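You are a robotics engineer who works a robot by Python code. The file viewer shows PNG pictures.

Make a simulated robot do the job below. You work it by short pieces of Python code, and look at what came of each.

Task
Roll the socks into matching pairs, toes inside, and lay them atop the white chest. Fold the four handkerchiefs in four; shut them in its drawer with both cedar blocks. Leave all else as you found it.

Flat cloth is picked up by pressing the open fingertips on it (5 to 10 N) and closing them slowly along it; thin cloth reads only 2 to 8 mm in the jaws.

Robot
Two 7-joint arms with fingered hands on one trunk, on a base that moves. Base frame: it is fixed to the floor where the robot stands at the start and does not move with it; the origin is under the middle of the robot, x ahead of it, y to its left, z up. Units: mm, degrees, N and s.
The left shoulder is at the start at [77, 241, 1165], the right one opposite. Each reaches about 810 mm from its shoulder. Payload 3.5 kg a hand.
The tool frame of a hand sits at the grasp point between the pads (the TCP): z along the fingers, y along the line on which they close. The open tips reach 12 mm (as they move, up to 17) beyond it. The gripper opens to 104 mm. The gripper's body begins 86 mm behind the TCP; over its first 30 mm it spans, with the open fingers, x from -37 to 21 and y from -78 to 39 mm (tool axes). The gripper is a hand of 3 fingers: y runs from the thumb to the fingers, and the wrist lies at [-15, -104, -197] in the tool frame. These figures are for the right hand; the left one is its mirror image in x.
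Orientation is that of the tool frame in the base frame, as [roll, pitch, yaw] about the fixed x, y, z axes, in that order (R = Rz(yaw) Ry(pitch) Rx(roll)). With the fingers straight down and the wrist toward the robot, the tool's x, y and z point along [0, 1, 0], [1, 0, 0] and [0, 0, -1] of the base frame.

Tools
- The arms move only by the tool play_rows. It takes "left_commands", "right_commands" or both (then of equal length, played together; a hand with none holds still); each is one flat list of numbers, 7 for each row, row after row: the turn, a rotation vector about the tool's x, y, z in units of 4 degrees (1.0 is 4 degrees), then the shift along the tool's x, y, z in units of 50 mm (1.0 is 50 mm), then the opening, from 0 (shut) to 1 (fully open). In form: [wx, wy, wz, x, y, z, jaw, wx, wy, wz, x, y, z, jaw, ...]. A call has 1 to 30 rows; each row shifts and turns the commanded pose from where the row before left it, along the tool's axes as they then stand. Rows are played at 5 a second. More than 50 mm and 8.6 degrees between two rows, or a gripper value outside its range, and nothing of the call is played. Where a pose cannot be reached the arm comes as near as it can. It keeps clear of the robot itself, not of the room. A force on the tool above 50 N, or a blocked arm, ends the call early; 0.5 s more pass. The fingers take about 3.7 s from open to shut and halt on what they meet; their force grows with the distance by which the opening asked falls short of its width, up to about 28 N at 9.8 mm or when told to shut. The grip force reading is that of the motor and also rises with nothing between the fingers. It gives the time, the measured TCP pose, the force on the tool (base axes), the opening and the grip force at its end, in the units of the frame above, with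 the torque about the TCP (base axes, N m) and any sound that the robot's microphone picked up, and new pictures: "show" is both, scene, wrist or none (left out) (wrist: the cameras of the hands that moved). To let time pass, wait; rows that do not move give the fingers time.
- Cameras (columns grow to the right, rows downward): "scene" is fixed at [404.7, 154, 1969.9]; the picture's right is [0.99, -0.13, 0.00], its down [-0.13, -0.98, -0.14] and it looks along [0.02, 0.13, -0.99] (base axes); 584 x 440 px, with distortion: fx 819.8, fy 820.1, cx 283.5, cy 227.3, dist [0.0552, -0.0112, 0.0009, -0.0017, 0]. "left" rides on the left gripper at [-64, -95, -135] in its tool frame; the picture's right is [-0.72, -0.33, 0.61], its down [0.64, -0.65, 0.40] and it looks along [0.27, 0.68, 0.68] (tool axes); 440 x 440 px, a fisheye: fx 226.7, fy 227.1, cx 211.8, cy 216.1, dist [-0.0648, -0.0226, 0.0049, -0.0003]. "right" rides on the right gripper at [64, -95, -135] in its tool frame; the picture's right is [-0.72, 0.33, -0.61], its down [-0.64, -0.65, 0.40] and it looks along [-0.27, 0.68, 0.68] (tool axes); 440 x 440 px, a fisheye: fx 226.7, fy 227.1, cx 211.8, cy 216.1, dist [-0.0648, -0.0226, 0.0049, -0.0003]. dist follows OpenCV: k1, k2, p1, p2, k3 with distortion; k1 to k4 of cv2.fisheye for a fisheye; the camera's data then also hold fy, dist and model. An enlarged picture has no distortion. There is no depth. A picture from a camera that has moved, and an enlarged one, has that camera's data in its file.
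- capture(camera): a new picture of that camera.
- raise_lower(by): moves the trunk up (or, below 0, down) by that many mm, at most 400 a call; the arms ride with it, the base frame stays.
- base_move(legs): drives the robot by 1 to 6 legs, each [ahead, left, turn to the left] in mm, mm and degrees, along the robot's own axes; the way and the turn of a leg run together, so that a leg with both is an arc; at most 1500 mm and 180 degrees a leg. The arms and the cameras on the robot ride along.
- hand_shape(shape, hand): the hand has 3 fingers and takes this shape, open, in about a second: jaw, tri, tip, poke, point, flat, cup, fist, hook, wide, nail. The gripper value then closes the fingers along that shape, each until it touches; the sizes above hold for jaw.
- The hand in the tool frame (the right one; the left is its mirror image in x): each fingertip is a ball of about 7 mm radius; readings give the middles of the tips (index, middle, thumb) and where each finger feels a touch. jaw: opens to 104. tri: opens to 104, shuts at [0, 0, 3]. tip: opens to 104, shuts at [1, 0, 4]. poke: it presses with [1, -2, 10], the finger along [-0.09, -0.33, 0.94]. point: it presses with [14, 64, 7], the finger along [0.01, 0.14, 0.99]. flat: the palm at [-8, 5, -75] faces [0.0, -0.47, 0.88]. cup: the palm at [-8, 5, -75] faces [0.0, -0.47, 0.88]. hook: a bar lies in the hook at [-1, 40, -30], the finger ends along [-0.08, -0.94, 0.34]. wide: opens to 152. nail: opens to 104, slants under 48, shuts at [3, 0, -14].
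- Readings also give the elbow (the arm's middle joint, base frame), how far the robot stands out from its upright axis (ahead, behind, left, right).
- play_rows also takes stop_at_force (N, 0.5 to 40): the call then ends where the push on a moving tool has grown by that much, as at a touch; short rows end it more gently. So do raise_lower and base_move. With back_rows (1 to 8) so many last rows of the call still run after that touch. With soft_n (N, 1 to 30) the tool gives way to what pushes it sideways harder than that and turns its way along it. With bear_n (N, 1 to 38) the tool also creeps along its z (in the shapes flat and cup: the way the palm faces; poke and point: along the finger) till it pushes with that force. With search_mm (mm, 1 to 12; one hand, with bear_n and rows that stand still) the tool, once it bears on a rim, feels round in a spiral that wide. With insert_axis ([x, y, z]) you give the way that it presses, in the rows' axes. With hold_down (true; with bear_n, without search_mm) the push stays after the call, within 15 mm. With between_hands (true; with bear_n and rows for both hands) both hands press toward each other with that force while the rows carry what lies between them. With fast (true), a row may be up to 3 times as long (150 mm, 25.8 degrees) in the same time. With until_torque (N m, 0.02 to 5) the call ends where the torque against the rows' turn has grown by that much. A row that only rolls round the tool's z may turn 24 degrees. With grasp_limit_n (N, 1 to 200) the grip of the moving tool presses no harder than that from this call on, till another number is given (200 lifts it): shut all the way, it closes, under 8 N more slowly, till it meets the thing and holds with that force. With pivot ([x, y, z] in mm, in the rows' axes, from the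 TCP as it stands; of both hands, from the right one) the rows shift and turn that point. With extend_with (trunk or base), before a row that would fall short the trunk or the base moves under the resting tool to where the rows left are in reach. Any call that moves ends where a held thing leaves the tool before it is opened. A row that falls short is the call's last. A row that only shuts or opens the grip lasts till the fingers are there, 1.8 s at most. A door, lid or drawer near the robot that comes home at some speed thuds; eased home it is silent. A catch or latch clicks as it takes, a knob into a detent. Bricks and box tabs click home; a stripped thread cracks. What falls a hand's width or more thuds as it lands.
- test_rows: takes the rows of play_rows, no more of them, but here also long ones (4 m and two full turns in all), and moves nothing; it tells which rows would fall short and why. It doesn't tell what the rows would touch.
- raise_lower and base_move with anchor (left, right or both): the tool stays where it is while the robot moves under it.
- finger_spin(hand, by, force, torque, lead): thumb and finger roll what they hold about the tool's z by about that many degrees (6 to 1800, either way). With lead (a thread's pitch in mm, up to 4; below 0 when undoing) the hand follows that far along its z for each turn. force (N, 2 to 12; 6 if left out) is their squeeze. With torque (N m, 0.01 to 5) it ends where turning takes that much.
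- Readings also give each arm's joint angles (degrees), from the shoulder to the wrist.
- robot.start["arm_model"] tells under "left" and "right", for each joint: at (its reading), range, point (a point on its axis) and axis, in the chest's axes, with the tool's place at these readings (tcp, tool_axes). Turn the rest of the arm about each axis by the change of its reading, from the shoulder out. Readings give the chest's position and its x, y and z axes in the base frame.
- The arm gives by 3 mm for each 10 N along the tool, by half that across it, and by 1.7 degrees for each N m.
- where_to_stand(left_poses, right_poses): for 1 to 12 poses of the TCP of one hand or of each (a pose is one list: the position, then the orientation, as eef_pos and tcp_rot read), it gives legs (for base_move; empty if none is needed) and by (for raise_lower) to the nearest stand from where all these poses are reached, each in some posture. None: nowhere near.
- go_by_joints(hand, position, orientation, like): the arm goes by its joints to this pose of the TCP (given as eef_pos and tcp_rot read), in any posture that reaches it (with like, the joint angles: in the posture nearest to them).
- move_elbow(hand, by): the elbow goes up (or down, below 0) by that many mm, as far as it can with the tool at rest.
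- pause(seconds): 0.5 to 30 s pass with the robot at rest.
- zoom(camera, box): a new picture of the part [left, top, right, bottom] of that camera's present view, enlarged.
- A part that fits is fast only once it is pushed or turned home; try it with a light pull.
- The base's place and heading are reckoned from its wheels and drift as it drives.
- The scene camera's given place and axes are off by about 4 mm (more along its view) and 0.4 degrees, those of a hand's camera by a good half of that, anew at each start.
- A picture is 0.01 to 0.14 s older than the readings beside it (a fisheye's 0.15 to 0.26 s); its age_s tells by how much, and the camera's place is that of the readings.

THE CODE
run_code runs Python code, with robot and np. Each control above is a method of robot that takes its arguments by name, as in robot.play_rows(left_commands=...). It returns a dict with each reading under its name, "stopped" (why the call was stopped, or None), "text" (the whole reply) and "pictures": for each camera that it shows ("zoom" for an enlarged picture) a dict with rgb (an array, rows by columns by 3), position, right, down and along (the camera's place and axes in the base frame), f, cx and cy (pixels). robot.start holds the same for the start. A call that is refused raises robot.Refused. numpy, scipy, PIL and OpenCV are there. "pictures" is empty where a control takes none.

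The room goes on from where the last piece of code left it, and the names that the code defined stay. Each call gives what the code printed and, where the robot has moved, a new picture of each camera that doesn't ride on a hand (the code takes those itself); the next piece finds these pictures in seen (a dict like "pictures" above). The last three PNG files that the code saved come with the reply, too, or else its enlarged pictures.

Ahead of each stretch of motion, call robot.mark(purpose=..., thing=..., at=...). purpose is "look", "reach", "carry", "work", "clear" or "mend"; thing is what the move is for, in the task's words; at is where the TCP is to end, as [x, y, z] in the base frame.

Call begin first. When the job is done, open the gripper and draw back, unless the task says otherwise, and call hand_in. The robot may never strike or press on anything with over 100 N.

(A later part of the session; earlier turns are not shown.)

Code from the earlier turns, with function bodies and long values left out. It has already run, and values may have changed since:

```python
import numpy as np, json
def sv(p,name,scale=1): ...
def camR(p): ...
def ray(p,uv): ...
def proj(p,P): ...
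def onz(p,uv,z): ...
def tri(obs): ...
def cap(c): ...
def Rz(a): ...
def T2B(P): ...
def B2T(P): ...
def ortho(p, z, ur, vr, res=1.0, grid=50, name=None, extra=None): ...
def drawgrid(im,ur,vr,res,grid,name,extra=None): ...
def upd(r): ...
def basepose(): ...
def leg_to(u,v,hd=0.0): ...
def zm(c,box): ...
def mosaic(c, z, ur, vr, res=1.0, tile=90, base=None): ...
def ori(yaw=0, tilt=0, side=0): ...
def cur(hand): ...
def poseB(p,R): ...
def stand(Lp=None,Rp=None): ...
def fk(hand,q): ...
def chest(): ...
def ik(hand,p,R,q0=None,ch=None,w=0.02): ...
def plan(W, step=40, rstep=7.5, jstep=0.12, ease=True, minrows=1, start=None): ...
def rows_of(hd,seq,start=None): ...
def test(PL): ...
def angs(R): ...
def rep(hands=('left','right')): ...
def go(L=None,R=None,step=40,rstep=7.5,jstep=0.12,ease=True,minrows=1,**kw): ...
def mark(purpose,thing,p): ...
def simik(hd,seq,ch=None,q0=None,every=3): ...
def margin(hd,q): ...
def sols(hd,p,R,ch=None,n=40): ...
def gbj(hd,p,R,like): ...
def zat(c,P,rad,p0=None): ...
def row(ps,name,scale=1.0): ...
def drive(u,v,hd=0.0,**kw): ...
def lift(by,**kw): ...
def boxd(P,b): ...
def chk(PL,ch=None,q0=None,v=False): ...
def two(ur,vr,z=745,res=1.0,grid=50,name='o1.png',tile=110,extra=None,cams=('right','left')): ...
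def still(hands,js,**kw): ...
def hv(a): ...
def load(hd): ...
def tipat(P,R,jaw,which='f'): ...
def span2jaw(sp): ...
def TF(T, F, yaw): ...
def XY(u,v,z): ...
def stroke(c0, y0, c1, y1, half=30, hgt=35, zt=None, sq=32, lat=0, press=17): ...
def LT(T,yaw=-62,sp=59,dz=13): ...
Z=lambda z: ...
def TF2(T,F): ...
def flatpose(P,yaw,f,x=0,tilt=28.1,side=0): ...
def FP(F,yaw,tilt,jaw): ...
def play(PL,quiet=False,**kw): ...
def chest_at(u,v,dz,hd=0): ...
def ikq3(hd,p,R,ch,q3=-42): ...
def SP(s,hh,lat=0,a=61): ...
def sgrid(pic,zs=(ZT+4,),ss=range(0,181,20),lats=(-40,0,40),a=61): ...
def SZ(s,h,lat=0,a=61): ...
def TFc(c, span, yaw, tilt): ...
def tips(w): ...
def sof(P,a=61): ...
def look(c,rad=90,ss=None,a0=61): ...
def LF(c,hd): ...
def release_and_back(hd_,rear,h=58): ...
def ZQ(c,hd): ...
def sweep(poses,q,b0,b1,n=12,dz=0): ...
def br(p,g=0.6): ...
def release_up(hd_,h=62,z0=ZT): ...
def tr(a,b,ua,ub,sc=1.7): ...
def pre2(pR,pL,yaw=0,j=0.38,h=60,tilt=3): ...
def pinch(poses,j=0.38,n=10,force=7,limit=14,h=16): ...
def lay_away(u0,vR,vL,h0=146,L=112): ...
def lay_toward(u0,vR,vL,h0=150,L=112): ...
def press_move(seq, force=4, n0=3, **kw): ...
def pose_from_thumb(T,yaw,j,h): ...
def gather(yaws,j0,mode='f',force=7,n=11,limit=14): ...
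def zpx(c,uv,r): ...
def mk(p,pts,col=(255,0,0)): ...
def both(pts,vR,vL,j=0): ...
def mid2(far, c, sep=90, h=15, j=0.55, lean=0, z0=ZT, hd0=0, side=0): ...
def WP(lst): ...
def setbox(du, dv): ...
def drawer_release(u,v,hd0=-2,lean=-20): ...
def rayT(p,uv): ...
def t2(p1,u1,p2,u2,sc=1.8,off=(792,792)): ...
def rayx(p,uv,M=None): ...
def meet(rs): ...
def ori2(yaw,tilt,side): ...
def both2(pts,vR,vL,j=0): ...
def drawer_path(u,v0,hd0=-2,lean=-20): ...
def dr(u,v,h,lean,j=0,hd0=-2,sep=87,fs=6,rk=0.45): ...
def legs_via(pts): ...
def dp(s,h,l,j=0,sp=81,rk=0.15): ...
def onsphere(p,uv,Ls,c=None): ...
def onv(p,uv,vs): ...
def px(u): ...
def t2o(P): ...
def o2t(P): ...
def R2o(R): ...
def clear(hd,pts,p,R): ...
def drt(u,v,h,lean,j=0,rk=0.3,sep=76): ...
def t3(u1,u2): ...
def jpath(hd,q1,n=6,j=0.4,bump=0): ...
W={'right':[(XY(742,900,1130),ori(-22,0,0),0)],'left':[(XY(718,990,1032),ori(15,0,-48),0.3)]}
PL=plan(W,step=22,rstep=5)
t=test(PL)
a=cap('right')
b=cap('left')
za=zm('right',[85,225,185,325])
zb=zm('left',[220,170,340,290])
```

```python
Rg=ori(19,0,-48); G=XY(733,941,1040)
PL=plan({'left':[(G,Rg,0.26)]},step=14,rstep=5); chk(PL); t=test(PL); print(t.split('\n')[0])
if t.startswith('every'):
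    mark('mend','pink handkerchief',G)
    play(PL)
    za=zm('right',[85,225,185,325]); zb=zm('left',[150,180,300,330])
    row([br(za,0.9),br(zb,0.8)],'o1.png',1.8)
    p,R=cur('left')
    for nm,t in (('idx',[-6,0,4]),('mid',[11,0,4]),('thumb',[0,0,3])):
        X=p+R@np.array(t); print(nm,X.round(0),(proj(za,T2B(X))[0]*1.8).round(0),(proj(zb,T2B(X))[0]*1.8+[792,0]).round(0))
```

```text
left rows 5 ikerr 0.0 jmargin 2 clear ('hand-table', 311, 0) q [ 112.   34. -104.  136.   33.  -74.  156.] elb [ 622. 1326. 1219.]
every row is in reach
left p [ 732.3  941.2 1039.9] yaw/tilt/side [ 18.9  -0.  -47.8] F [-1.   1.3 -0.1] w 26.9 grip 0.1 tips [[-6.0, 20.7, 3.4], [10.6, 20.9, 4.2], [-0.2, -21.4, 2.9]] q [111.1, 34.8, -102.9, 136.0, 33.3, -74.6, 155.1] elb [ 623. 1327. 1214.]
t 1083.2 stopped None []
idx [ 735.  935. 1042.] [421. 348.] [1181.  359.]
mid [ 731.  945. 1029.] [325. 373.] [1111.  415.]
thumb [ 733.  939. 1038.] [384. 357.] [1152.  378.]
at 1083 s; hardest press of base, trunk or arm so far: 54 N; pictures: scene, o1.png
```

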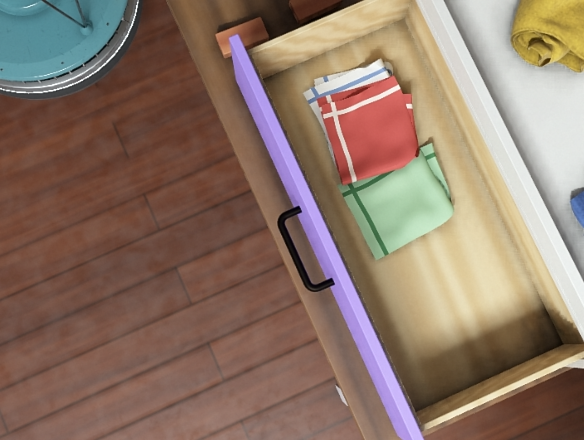

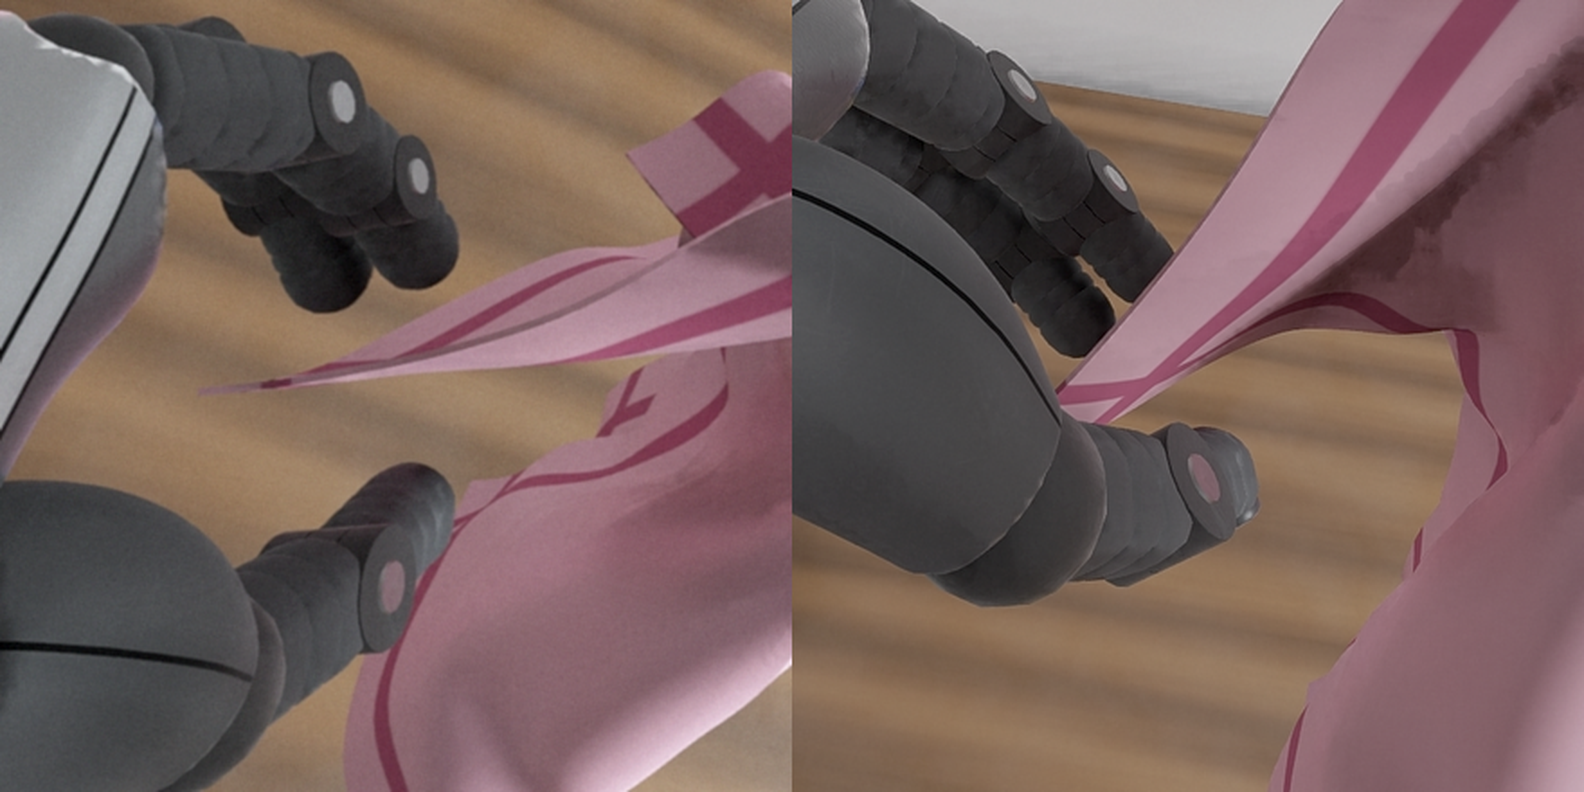

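```python
PL=plan({'left':[(G+[0,-1,1],Rg,0.18),(G+[0,-1,1],Rg,0.0)]},jstep=0.06); play(PL,quiet=True,grasp_limit_n=14)
still(['left'],[0,0])
za=zm('right',[85,225,185,325]); zb=zm('left',[150,180,300,330])
row([br(za,0.9),br(zb,0.8)],'o1.png',1.8)
W={'left':[(XY(755,962,1072),ori(22,5,-42),0),(XY(772,985,1093),ori(33,18,-30),0),(XY(788,1030,1097),ori(50,22,-10),0),(XY(791,1056,1095),ori2(64,14,0),0)],
   'right':[(XY(728,905,1112),ori(-20,0,0),0.12),(XY(712,895,1105),ori(-20,0,4),0.32),(XY(703,880,1020),ori(-25,0,25),0.34),(XY(718,915,918),ori(-35,0,48),0.34)]}
PL=plan(W,step=30,rstep=6.5,jstep=0.07); chk(PL); t=test(PL); print(t.split('\n')[0])
print([(round(float(np.linalg.norm(x[0]-y[0]))),round(x[2],2)) for x,y in zip(PL['right'],PL['left'])])
```

```text
left p [ 733.4  940.3 1040.7] yaw/tilt/side [ 18.6   0.6 -48.2] F [-0.8  1.4 -0.3] w 4.5 grip 13.9 tips [[-6.4, 8.4, 2.8], [9.9, 7.5, 3.0], [-1.6, -6.0, 1.8]] q [110.9, 34.7, -102.9, 135.9, 32.6, -74.7, 155.3] elb [ 623. 1327. 1213.]
t 1086.3 stopped None []
left rows 16 ikerr 0.0 jmargin 2 clear ('hand-table', 332, 0) q [ 132.    6. -114.   87.   90. -113.  135.] elb [ 614. 1184. 1319.]
right rows 16 ikerr 0.0 jmargin 2 clear ('hand-table', 195, 15) q [  96.   26. -116.  132.   11.  -85.  170.] elb [ 586.  588. 1136.]
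every row is in reach
[(83, 0.04), (75, 0.09), (76, 0.13), (82, 0.18), (90, 0.23), (100, 0.28), (112, 0.32), (128, 0.33), (150, 0.33), (172, 0.34), (191, 0.34), (204, 0.34), (214, 0.34), (223, 0.34), (231, 0.34), (238, 0.34)]
at 1086 s; hardest press of base, trunk or arm so far: 54 N; pictures: scene, o1.png
```

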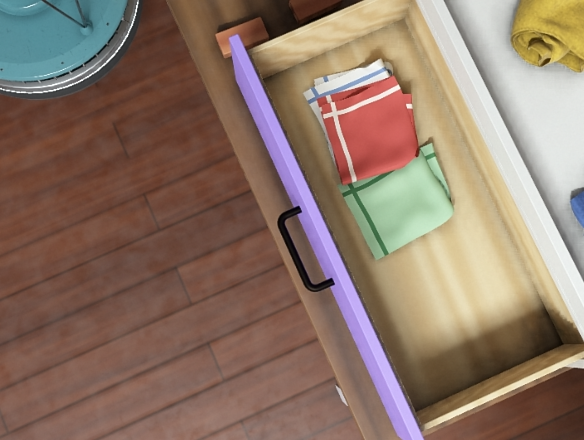

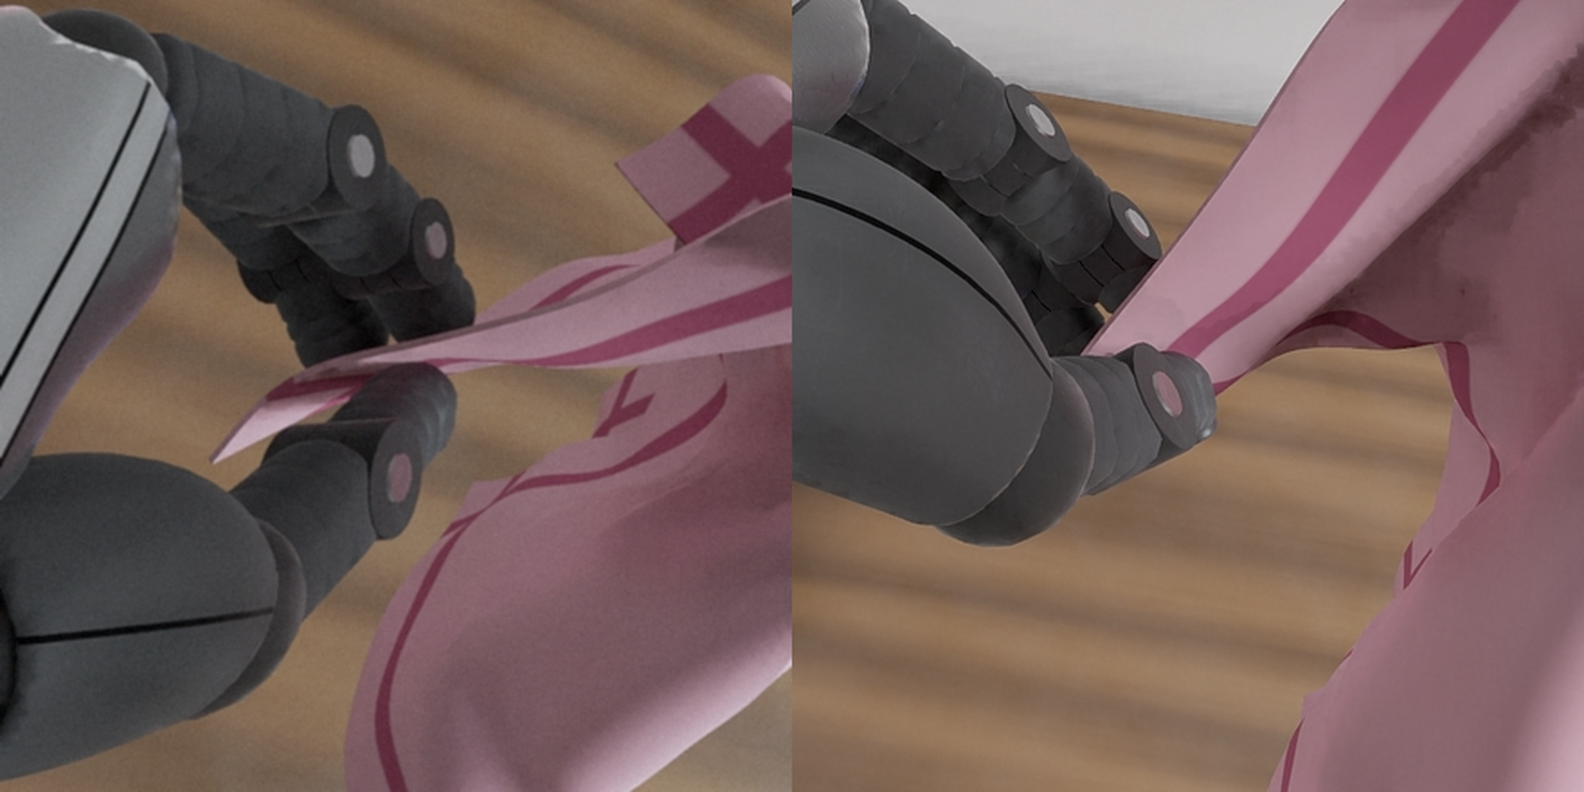

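```python
def hh(PL):
    q={hd:None for hd in ('right','left')}; out=[]
    N=len(next(iter(PL.values())))
    for i in range(N):
        S={}
        for hd in ('right','left'):
            p,R=(PL[hd][i][:2] if hd in PL else cur(hd)); q[hd],e,pts=ik(hd,p,R,q[hd]); m=1 if hd=='right' else -1
            segs=[(pts[4],pts[5],42),(pts[5],p+R@[0,-25,-100],38),(p+R@[0,-25,-100],p+R@[0,0,-10],25),(p+R@[m*64,-95,-135],p+R@[m*40,-100,-180],20)]
            S[hd]=[(a+t*(b-a),r) for a,b,r in segs for t in np.linspace(0,1,6)]
        out.append(round(min(np.linalg.norm(a-b)-r1-r2 for a,r1 in S['right'] for b,r2 in S['left'])))
    return out
print(hh(PL))
W={'left':[(XY(755,962,1068),ori(20,5,-44),0),(XY(772,985,1090),ori(28,15,-34),0),(XY(788,1030,1097),ori(48,22,-12),0),(XY(791,1056,1095),ori2(62,14,0),0)],
   'right':[(XY(730,905,1112),ori(-5,0,8),0.12),(XY(715,893,1100),ori(5,0,20),0.32),(XY(705,875,1010),ori(-10,0,38),0.34),(XY(718,912,918),ori(-30,0,48),0.34)]}
PL=plan(W,step=30,rstep=6.5,jstep=0.07); chk(PL); t=test(PL); print(t.split('\n')[0]); print(hh(PL))
print([(round(float(np.linalg.norm(x[0]-y[0]))),round(x[2],2)) for x,y in zip(PL['right'],PL['left'])])
```

```text
[37, 17, 2, -11, -23, -35, -42, -40, -49, -20, 12, 51, 86, 118, 142, 162]
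left rows 17 ikerr 0.0 jmargin 2 clear ('hand-table', 324, 0) q [ 131.    7. -113.   89.   88. -113.  135.] elb [ 615. 1190. 1317.]
right rows 17 ikerr 0.0 jmargin 6 clear ('fore-front', 178, 16) q [  83.   34. -104.  132.    6.  -79.  154.] elb [ 555.  553. 1086.]
every row is in reach
[44, 36, 22, 12, 7, 8, 15, 17, 24, 32, 39, 49, 71, 98, 123, 147, 164]
[(90, 0.02), (83, 0.05), (77, 0.08), (76, 0.12), (80, 0.17), (91, 0.24), (106, 0.3), (120, 0.32), (137, 0.33), (156, 0.33), (175, 0.34), (193, 0.34), (207, 0.34), (217, 0.34), (225, 0.34), (232, 0.34), (240, 0.34)]
at 1086 s; hardest press of base, trunk or arm so far: 54 N; pictures: scene
```

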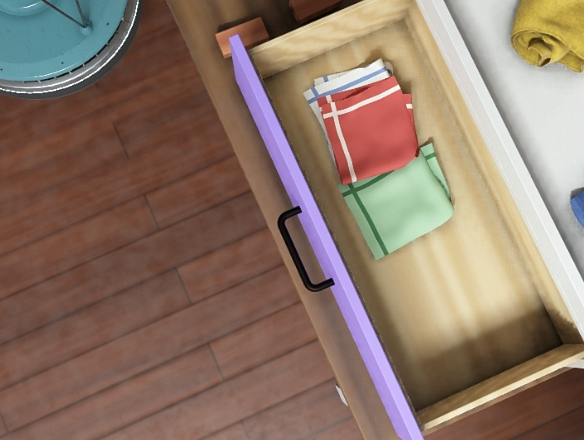

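```python
W={'left':[(XY(752,958,1062),ori(17,3,-48),0),(XY(772,985,1088),ori(20,12,-44),0),(XY(788,1035,1097),ori(42,22,-18),0),(XY(791,1056,1095),ori2(62,14,0),0)],
   'right':[(XY(730,903,1115),ori(-3,0,14),0.12),(XY(716,890,1098),ori(5,0,30),0.32),(XY(706,872,1000),ori(-10,0,44),0.34),(XY(718,912,918),ori(-30,0,48),0.34)]}
PL=plan(W,step=30,rstep=6.5,jstep=0.07); chk(PL); t=test(PL); print(t.split('\n')[0]); H=hh(PL); print(H)
print([(round(float(np.linalg.norm(x[0]-y[0]))),round(x[2],2)) for x,y in zip(PL['right'],PL['left'])])
if t.startswith('every') and min(H)>20:
    mark('mend','pink handkerchief',XY(718,912,918))
    play(PL)
```

```text
left rows 20 ikerr 0.0 jmargin 2 clear ('hand-table', 320, 0) q [ 131.    7. -113.   89.   88. -113.  135.] elb [ 615. 1190. 1317.]
right rows 20 ikerr 0.0 jmargin 6 clear ('fore-front', 165, 18) q [  80.   35. -100.  132.    6.  -80.  151.] elb [ 549.  551. 1074.]
every row is in reach
[48, 44, 41, 38, 37, 40, 50, 65, 68, 67, 71, 79, 88, 90, 97, 108, 122, 138, 153, 164]
[(94, 0.02), (90, 0.04), (86, 0.06), (82, 0.09), (80, 0.12), (82, 0.17), (92, 0.24), (108, 0.31), (122, 0.32), (138, 0.33), (155, 0.33), (173, 0.33), (190, 0.34), (204, 0.34), (215, 0.34), (223, 0.34), (228, 0.34), (233, 0.34), (236, 0.34), (240, 0.34)]
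left p [ 792.  1055.5 1095.1] yaw/tilt/side [61.8 13.7 -0.1] F [-0.4  0.6  0.5] w 4.5 grip 14.1 tips [[-4.0, 8.0, 2.6], [10.0, 7.9, 2.4], [-0.5, -6.4, 2.4]] q [133.2, 6.3, -115.3, 88.8, 90.6, -110.3, 134.2] elb [ 610. 1186. 1325.]
right p [717.3 912.3 918.5] yaw/tilt/side [-30.4  -0.3  48. ] F [ 0.3 -2.6  0.3] w 36.0 grip 0.2 tips [[6.0, 24.3, 4.2], [-12.0, 24.3, 4.7], [-0.2, -24.7, 2.8]] q [80.7, 34.6, -101.1, 132.4, 6.3, -80.1, 151.5] elb [ 552.  552. 1077.]
t 1091.3 stopped None []
at 1091 s; hardest press of base, trunk or arm so far: 54 N; pictures: scene
```

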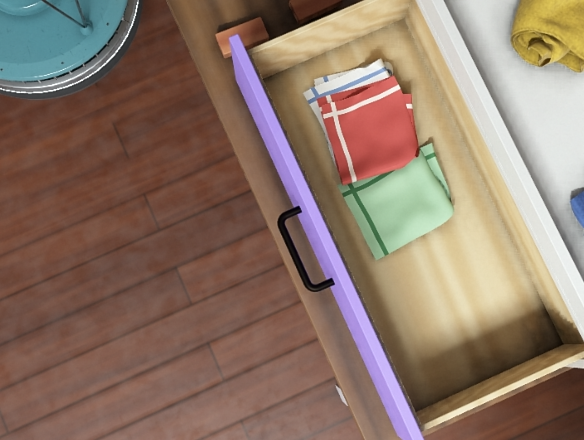

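```python
a=cap('right'); b=cap('left'); row([br(a),br(b)],'o2.png',1.8)
```

```text
at 1092 s; hardest press of base, trunk or arm so far: 54 N; pictures: o2.png
```

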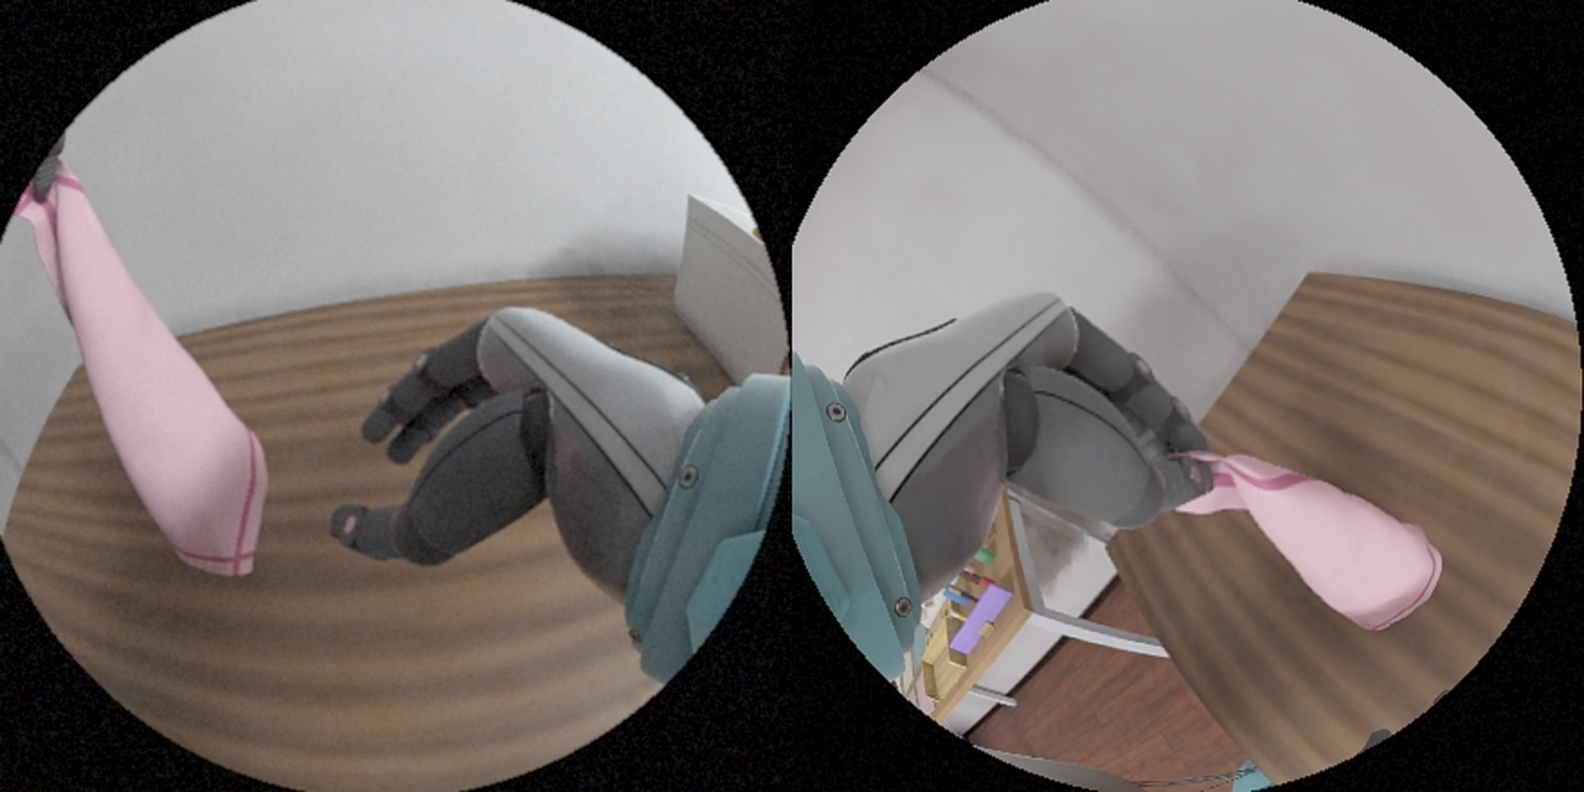

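```python
W={'left':[(XY(790,1045,1095),ori(0,8,0),0),(XY(775,1030,1095),ori(-55,10,0),0),(XY(760,1020,1095),ori2(-100,15,10),0)],
   'right':[(XY(722,900,910),ori(-20,0,48),0.32),(XY(728,890,903),ori(-8,0,48),0.3),(XY(732,885,900),ori(0,0,48),0.3)]}
PL=plan(W,step=30,rstep=7); chk(PL); t=test(PL); print(t.split('\n')[0]); H=hh(PL); print(min(H))
if t.startswith('every') and min(H)>20:
    mark('mend','pink handkerchief',XY(760,1020,1095))
    play(PL)
```

```text
left rows 27 ikerr 0.0 jmargin 7 clear ('hand-table', 394, 24) q [108.  47. -84.  98. 129. -58. -53.] elb [ 591. 1383. 1202.]
right rows 27 ikerr 0.0 jmargin 12 clear ('fore-front', 158, 10) q [  92.   48. -112.  119.   14.  -26.  132.] elb [ 516.  495. 1128.]
every row is in reach
155
left p [ 760.  1019.6 1095.2] yaw/tilt/side [-97.3  15.2   9.7] F [-0.8  0.9 -0.5] w 4.5 grip 13.7 tips [[-4.0, 8.0, 2.6], [10.0, 7.9, 2.4], [-0.5, -6.4, 2.4]] q [108.3, 47.2, -85.4, 97.6, 129.8, -57.2, -53.0] elb [ 590. 1383. 1205.]
right p [732.1 884.4 899.8] yaw/tilt/side [-0.   0.1 47.8] F [-0.2 -2.1 -0.1] w 32.5 grip 0.0 tips [[6.3, 24.1, 3.4], [-11.0, 22.2, 4.3], [-0.2, -24.8, 3.3]] q [91.3, 48.5, -110.8, 118.9, 14.5, -26.0, 130.2] elb [ 514.  494. 1126.]
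t 1100.1 stopped None []
at 1100 s; hardest press of base, trunk or arm so far: 54 N; pictures: scene
```

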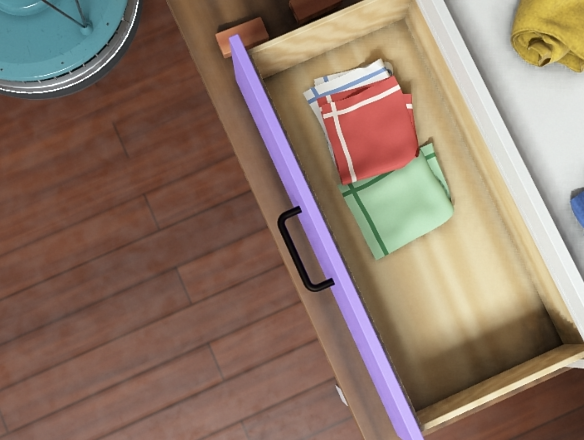

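```python
a=cap('right'); b=cap('left'); row([br(a,0.9),br(b,0.9)],'o2.png',1.8)
```

```text
at 1100 s; hardest press of base, trunk or arm so far: 54 N; pictures: o2.png
```

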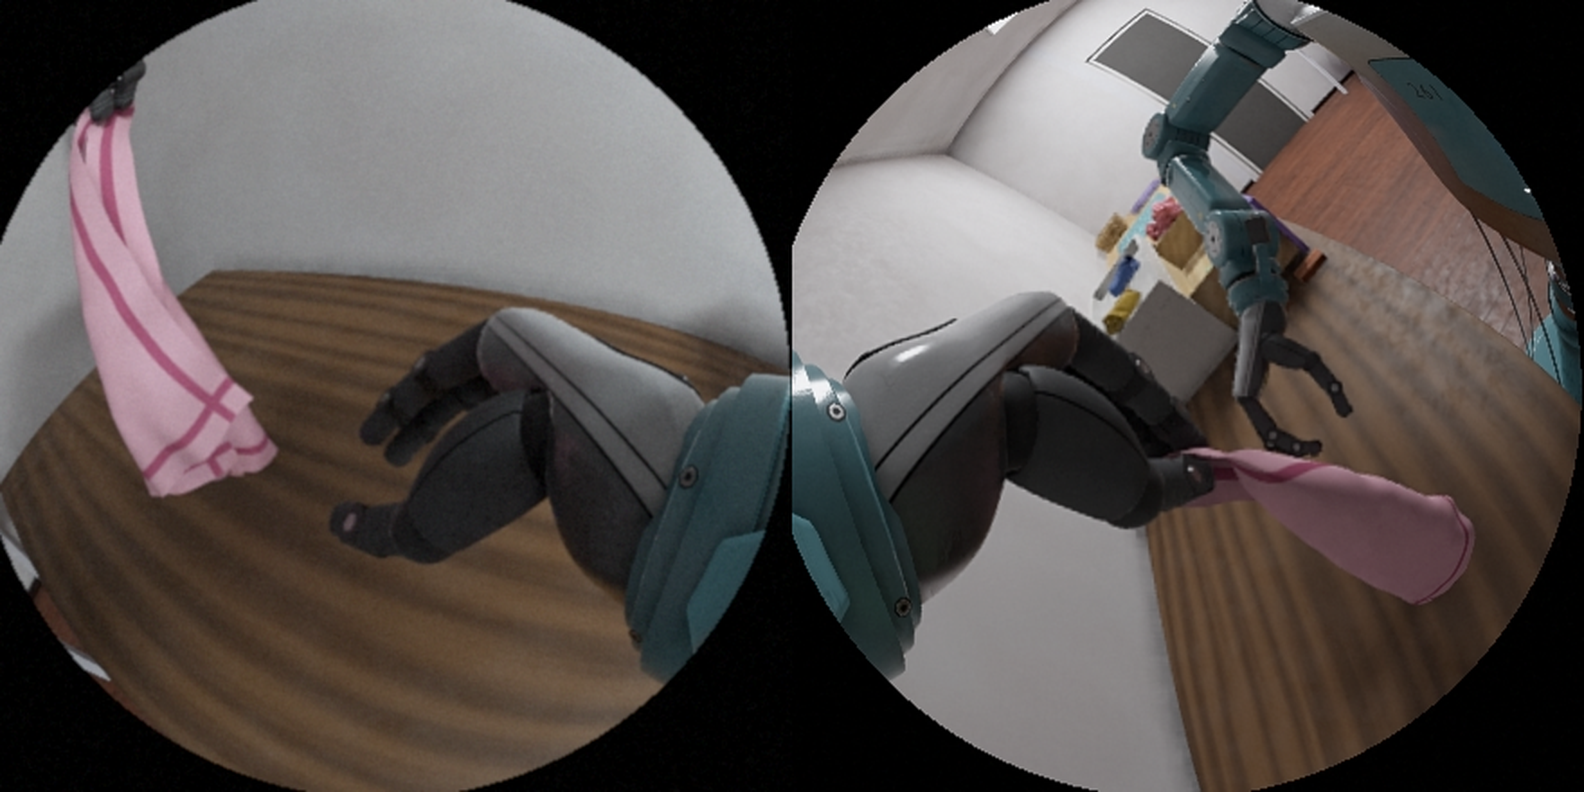

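```python
za=zm('right',[70,185,175,290]); zt=zm('right',[20,30,130,190]); Z0=za; cL0,RL0=cur('left')
row([br(za,0.9),br(zt,0.9)],'o1.png',1.8)
a=cap('right')
for nm,u,Ls in (('cross',(217,407),[195,205,215]),('tip',(253,398),[215,225,235]),('fold',(150,475),[240,255,270])):
    print(nm,onsphere(a,np.array(u)/1.8,Ls,cL0))
```

```text
cross [array([744., 978., 905.]), array([755., 993., 892.]), array([ 764., 1006.,  881.])]
tip [array([774., 980., 884.]), array([784., 991., 873.]), array([ 793., 1001.,  863.])]
fold [array([ 707., 1041.,  862.]), array([ 713., 1059.,  848.]), array([ 718., 1075.,  834.])]
at 1100 s; hardest press of base, trunk or arm so far: 54 N; pictures: o1.png
```

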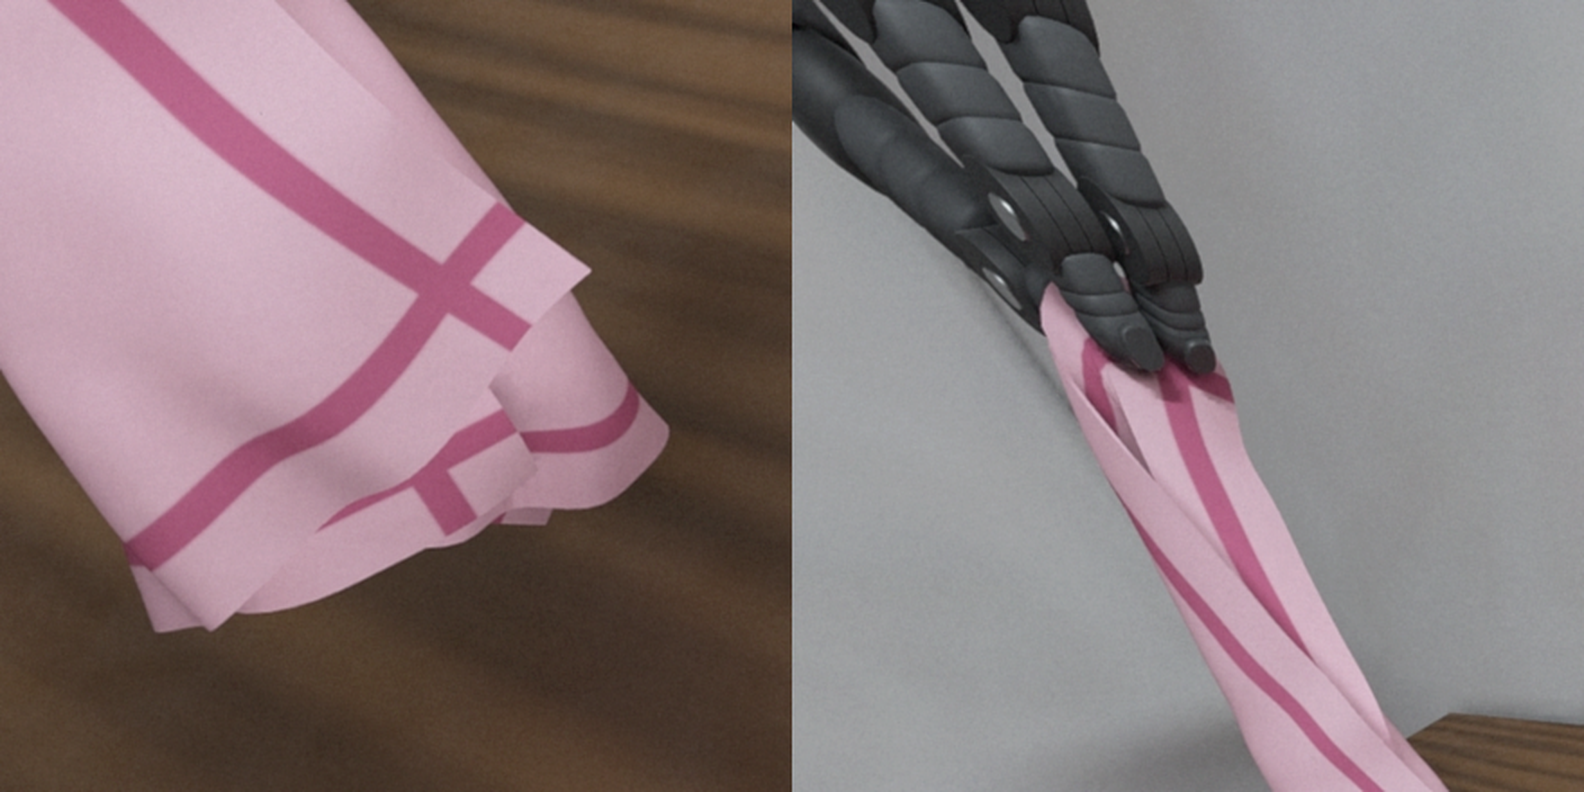

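```python
W={'left':[(XY(765,1015,1092),ori2(-108,48,40),0)]}
PL=plan(W,step=30,rstep=5); chk(PL); t=test(PL); print(t.split('\n')[0]); H=hh(PL); print(min(H))
if t.startswith('every') and min(H)>20:
    mark('mend','pink handkerchief',XY(765,1015,1092))
    play(PL)
```

```text
left rows 10 ikerr 0.0 jmargin 13 clear ('fore-table', 285, 9) q [ 65.  59. -57. 114. 151. -25. -98.] elb [ 525. 1433. 1083.]
every row is in reach
191
left p [ 765.  1015.2 1091.7] yaw/tilt/side [-76.3  55.   25.3] F [-1.3  1.6 -1. ] w 4.5 grip 13.9 tips [[-4.0, 8.0, 2.6], [10.0, 7.9, 2.4], [-0.5, -6.4, 2.4]] q [63.5, 58.6, -53.8, 113.7, 146.4, -26.3, -93.4] elb [ 525. 1432. 1076.]
t 1102.5 stopped None []
at 1103 s; hardest press of base, trunk or arm so far: 54 N; pictures: scene
```

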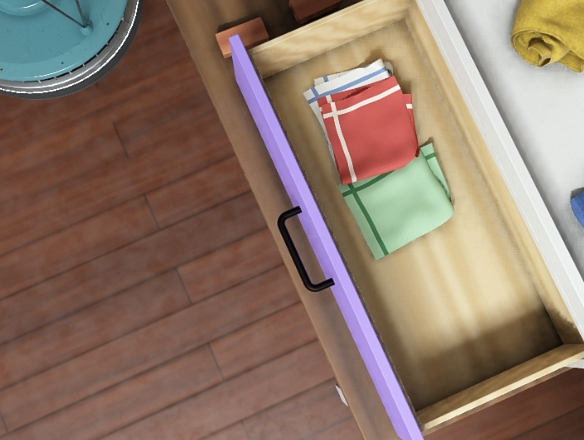

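```python
a=cap('right'); b=cap('left'); row([br(a,0.9),br(b,0.9)],'o2.png',1.8)
```

```text
at 1103 s; hardest press of base, trunk or arm so far: 54 N; pictures: o2.png
```

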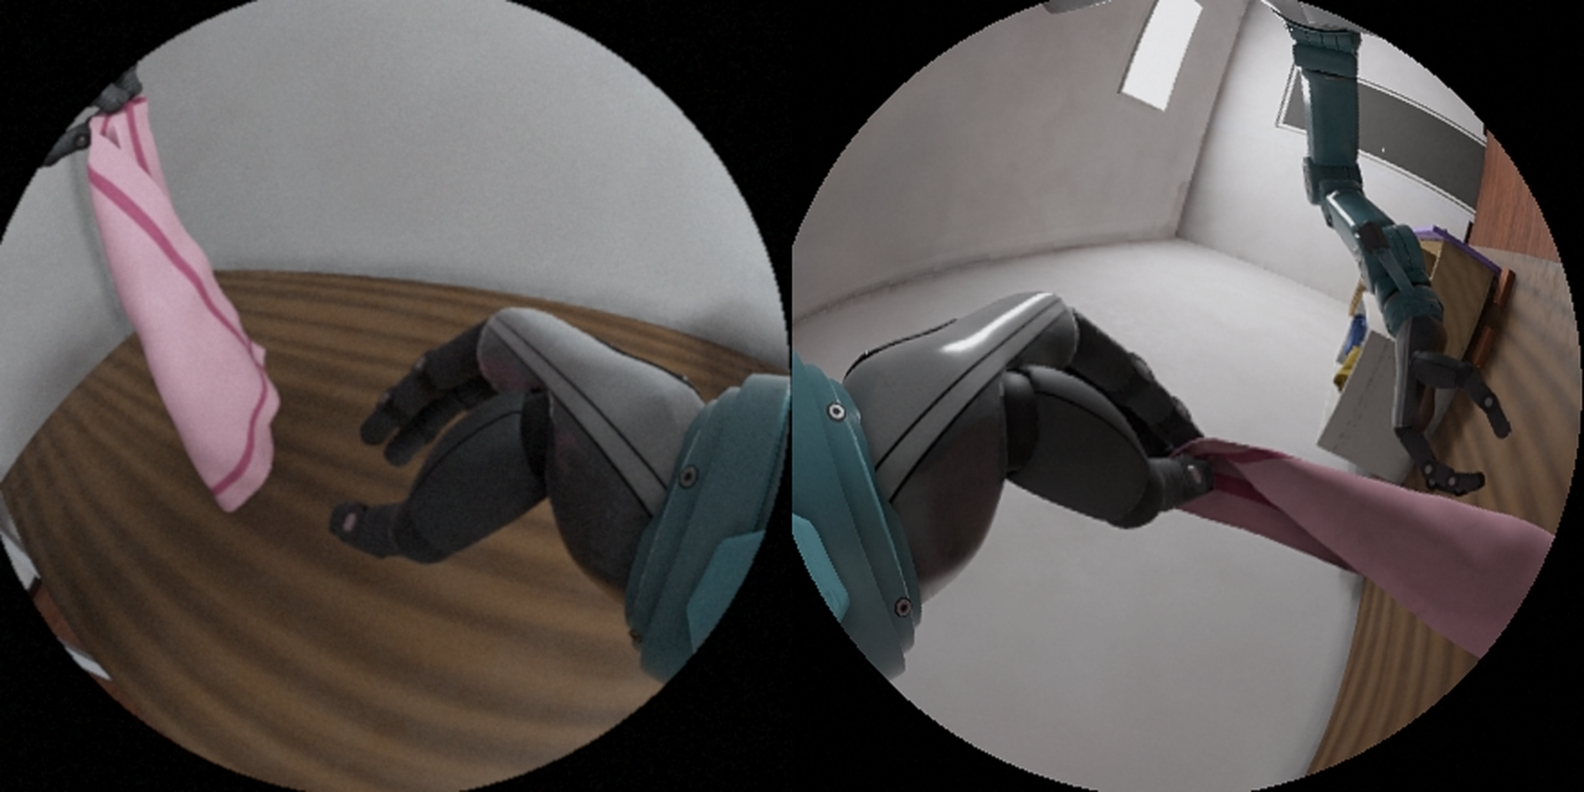

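```python
print('inner cross',onsphere(Z0,np.array([425,475])/1.8,[215,222,229],cL0),'outer',onsphere(Z0,np.array([445,285])/1.8,[190,197,204],cL0))
for y,tl,sd,pp in ((-135,10,0,XY(735,1020,1095)),(-150,10,0,XY(735,1020,1095)),(-165,5,0,XY(720,1020,1095)),(-140,0,-15,XY(720,1020,1095)),(-150,0,-15,XY(700,1020,1095))):
    PL=plan({'left':[(pp,ori2(y,tl,sd),0)]},step=30,rstep=6); print(y,tl,sd,end=' '); chk(PL); print('   ',test(PL).split('\n')[0][:150])
for y in (20,35,50):
    PL=plan({'right':[(XY(705,985,903),ori(y,0,48),0.3)]},step=30,rstep=6); print(y,end=' '); chk(PL); print('   ',test(PL).split('\n')[0][:150])
```

```text
inner cross [array([720., 975., 889.]), array([726., 985., 879.]), array([731., 994., 870.])] outer [array([741., 976., 911.]), array([750., 988., 901.]), array([757., 998., 892.])]
-135 10 0 left rows 14 ikerr 0.0 jmargin 16 clear ('fore-table', 287, 0) q [104.  26. -76.  69. 136. -99. -76.] elb [ 641. 1285. 1195.]
    every row is in reach
-150 10 0 left rows 16 ikerr 0.0 jmargin 3 clear ('fore-table', 285, 0) q [ 104.   18.  -76.   59.  135. -112.  -89.] elb [ 650. 1244. 1198.]
    every row is in reach
-165 5 0 left rows 18 ikerr 0.0 jmargin 2 clear ('fore-table', 284, 0) q [ 112.   16.  -90.   62.  141. -113. -102.] elb [ 646. 1232. 1233.]
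    every row is in reach
-140 0 -15 left rows 17 ikerr 0.0 jmargin 4 clear ('fore-table', 288, 0) q [ 109.   16.  -83.   61.  134. -111.  -72.] elb [ 649. 1230. 1218.]
    every row is in reach
-150 0 -15 left rows 18 ikerr 0.0 jmargin 2 clear ('fore-table', 287, 0) q [ 110.   15.  -85.   66.  136. -113.  -76.] elb [ 649. 1226. 1224.]
    every row is in reach
20 right rows 4 ikerr 0.0 jmargin 26 clear ('hand-table', 177, 0) q [  99.   30. -118.  109.   22.  -12.  126.] elb [ 577.  568. 1152.]
    every row is in reach
35 right rows 7 ikerr 0.0 jmargin 18 clear ('hand-table', 177, 0) q [ 107.   23. -129.   97.   20.   11.  127.] elb [ 593.  601. 1187.]
    every row is in reach
50 right rows 10 ikerr 0.0 jmargin 14 clear ('hand-table', 177, 0) q [ 108.   15. -133.   83.   15.   33.  129.] elb [ 606.  639. 1191.]
    every row is in reach
at 1104 s; hardest press of base, trunk or arm so far: 54 N; pictures: scene
```

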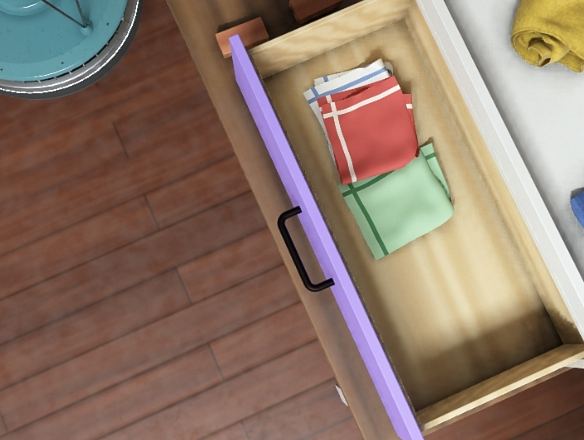

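```python
W={'left':[(XY(730,1020,1095),ori2(-145,5,0),0)],'right':[(XY(742,925,905),ori(28,0,48),0.3)]}
PL=plan(W,step=30,rstep=6); chk(PL); t=test(PL); print(t.split('\n')[0]); H=hh(PL); print(min(H))
if t.startswith('every') and min(H)>20:
    mark('mend','pink handkerchief',XY(742,925,905))
    play(PL)
```

```text
left rows 15 ikerr 0.0 jmargin 10 clear ('fore-table', 286, 0) q [ 106.   22.  -77.   68.  134. -105.  -82.] elb [ 646. 1265. 1205.]
right rows 15 ikerr 0.0 jmargin 16 clear ('fore-front', 177, 0) q [ 108.   30. -131.   96.   21.   14.  127.] elb [ 576.  567. 1191.]
every row is in reach
156
left p [ 730.2 1020.7 1095.6] yaw/tilt/side [-144.8    4.7   -0.2] F [-0.5  0.4 -0.1] w 4.5 grip 13.9 tips [[-4.0, 8.0, 2.6], [10.0, 7.9, 2.4], [-0.5, -6.4, 2.4]] q [105.1, 22.3, -76.1, 67.8, 132.5, -105.5, -81.5] elb [ 646. 1265. 1203.]
right p [741.7 925.2 905.4] yaw/tilt/side [28.   0.2 48.1] F [-0.2 -2.6 -1.2] w 32.5 grip 0.0 tips [[6.3, 24.1, 3.4], [-11.0, 22.2, 4.3], [-0.2, -24.8, 3.3]] q [108.8, 29.7, -132.0, 95.9, 23.7, 14.2, 124.7] elb [ 576.  567. 1193.]
t 1107.0 stopped None []
at 1107 s; hardest press of base, trunk or arm so far: 54 N; pictures: scene
```

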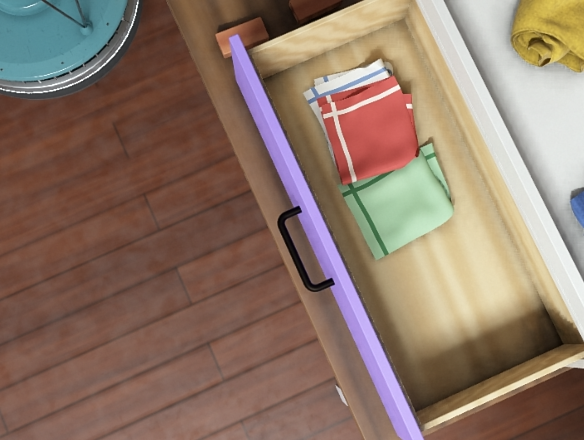

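```python
a=cap('right'); b=cap('left'); row([br(a,0.9),br(b,0.9)],'o2.png',1.8)
```

```text
at 1108 s; hardest press of base, trunk or arm so far: 54 N; pictures: o2.png
```

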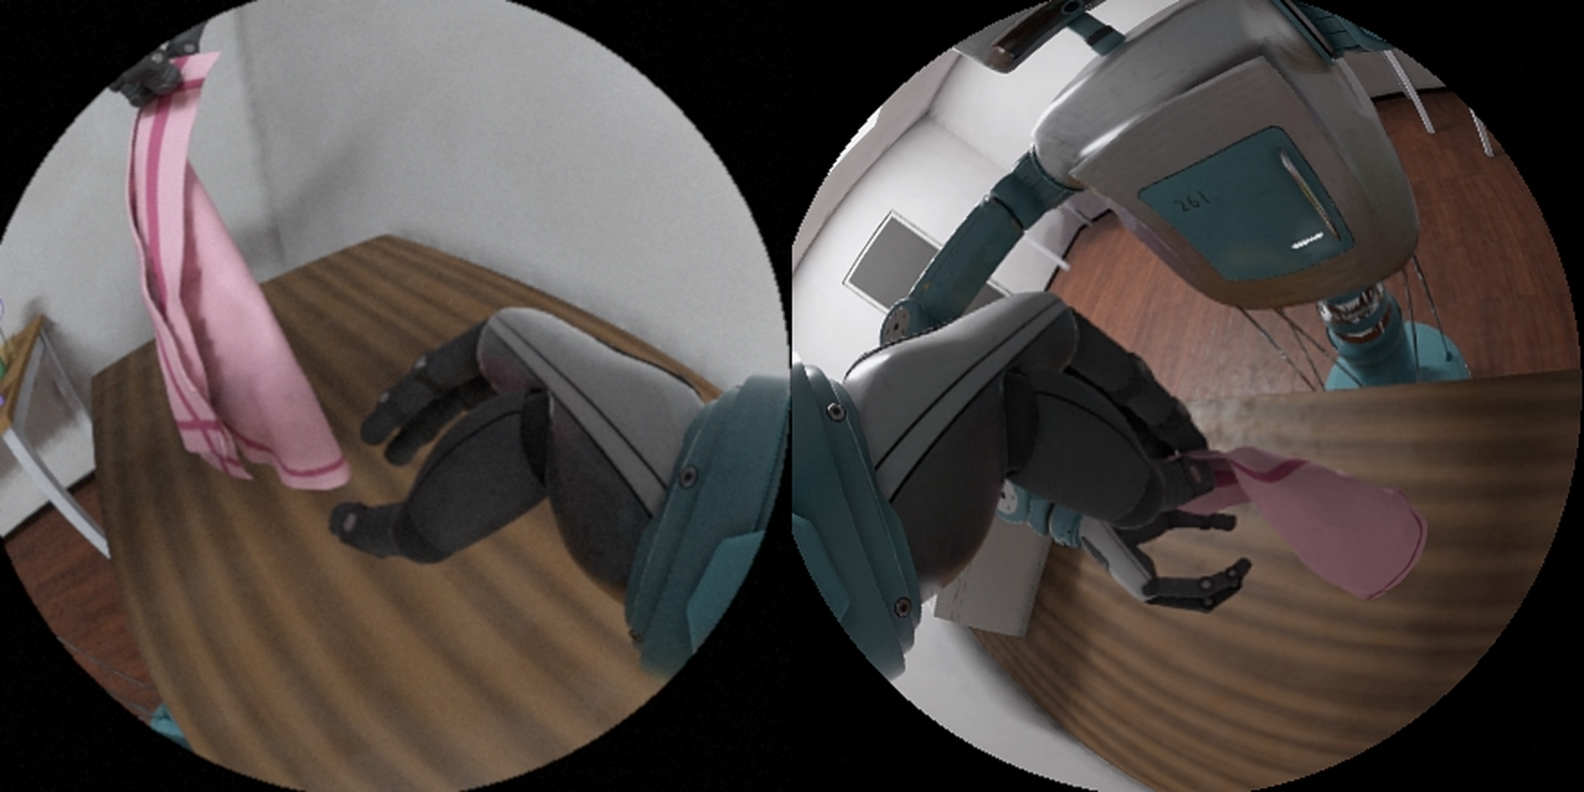

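```python
za=zm('right',[75,185,165,275]); zt=zm('right',[50,20,200,280]); Z1=za; cL1,RL1=cur('left')
row([br(za,0.9),br(zt,0.9)],'o1.png',1.8)
```

```text
at 1108 s; hardest press of base, trunk or arm so far: 54 N; pictures: o1.png
```

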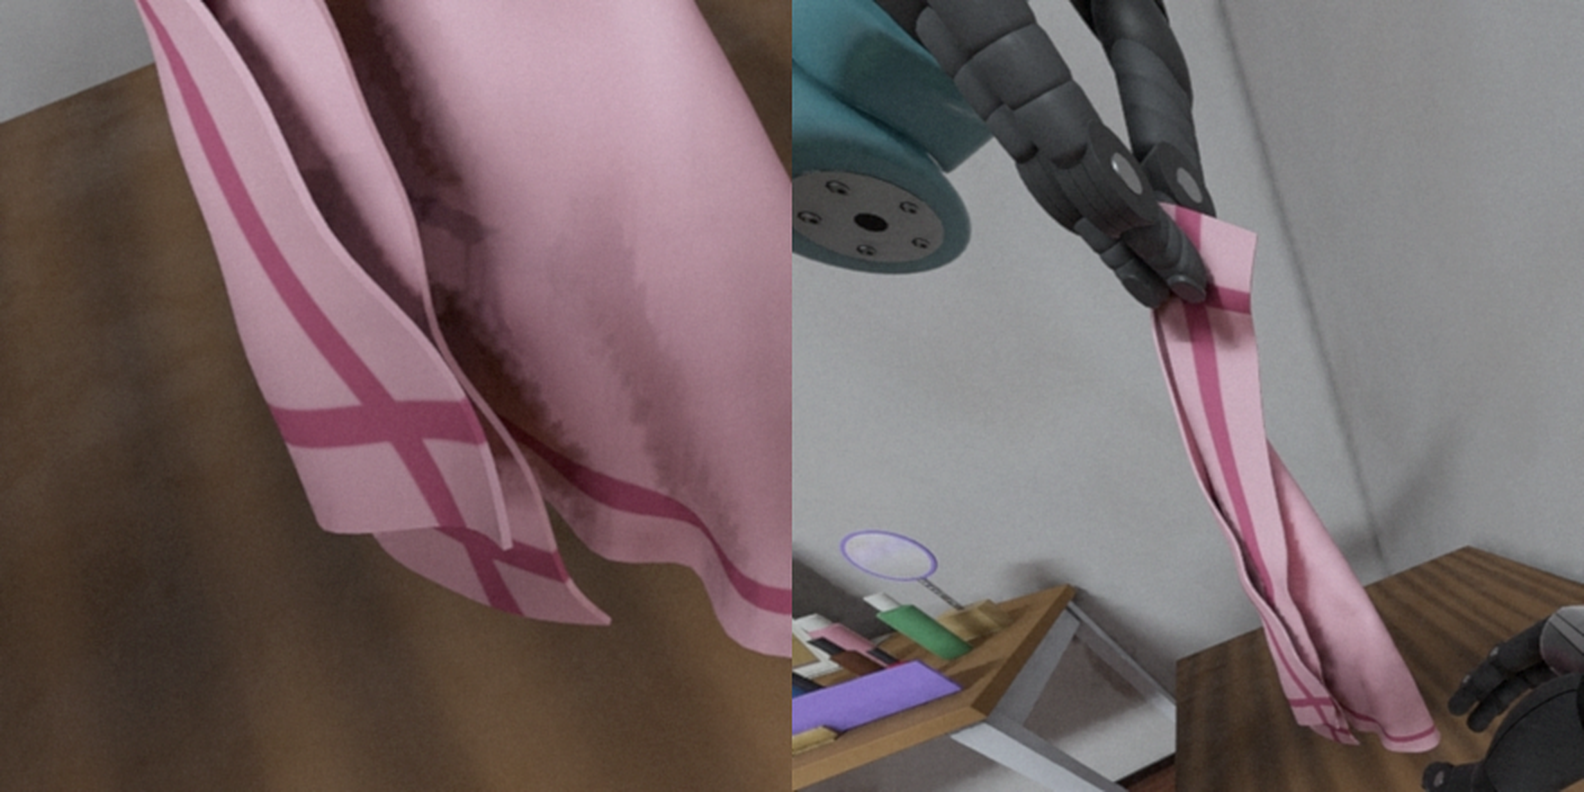

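```python
for nm,u,Ls in (('outer cross',(393,422),[190,197,204]),('outer tip',(508,547),[210,217,224]),('inner cross',(475,548),[215,222,229]),('inner tip',(610,623),[235,242,249])):
    print(nm,onsphere(Z1,np.array(u)/1.8,Ls,cL1))
print(B2T(Z1['position']).round(0))
```

```text
outer cross [array([ 696., 1011.,  909.]), array([ 696., 1021.,  901.]), array([ 697., 1031.,  895.])]
outer tip [array([699., 999., 889.]), array([ 700., 1008.,  881.]), array([ 700., 1016.,  874.])]
inner cross [array([ 696., 1009.,  884.]), array([ 696., 1017.,  876.]), array([ 697., 1025.,  869.])]
inner tip [array([ 706., 1001.,  863.]), array([ 707., 1008.,  855.]), array([ 707., 1015.,  848.])]
[ 684.  830. 1044.]
at 1108 s; hardest press of base, trunk or arm so far: 54 N; pictures: none, as the robot has not moved
```

```python
W={'right':[(XY(740,962,925),ori(44,0,48),0.3)]}
PL=plan(W,step=18,rstep=5); chk(PL); t=test(PL); print(t.split('\n')[0]); H=hh(PL); print(min(H))
if t.startswith('every') and min(H)>20:
    mark('mend','pink handkerchief',XY(740,962,925))
    play(PL)
    a=cap('right'); uv=proj(a,T2B([698,1015,915]))[0]; Z2=zpx('right',uv,48)
    row([br(Z1,0.9),br(Z2,0.9)],'o1.png',1.8); row([br(a,0.9)],'o2.png',1.8); print(B2T(Z2['position']).round(0))
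```

```text
right rows 4 ikerr 0.0 jmargin 11 clear ('hand-table', 186, 0) q [ 112.   17. -136.   81.   20.   34.  130.] elb [ 601.  629. 1209.]
every row is in reach
115
right p [739.9 962.4 924.7] yaw/tilt/side [43.8 -0.3 48. ] F [ 0.5 -2.1 -1.7] w 32.5 grip 0.1 tips [[6.3, 24.1, 3.4], [-11.0, 22.2, 4.3], [-0.2, -24.8, 3.3]] q [110.9, 17.1, -134.6, 81.2, 17.3, 33.7, 131.7] elb [ 601.  628. 1207.]
t 1108.8 stopped None []
[ 712.  856. 1063.]
at 1109 s; hardest press of base, trunk or arm so far: 54 N; pictures: scene, o1.png, o2.png
```

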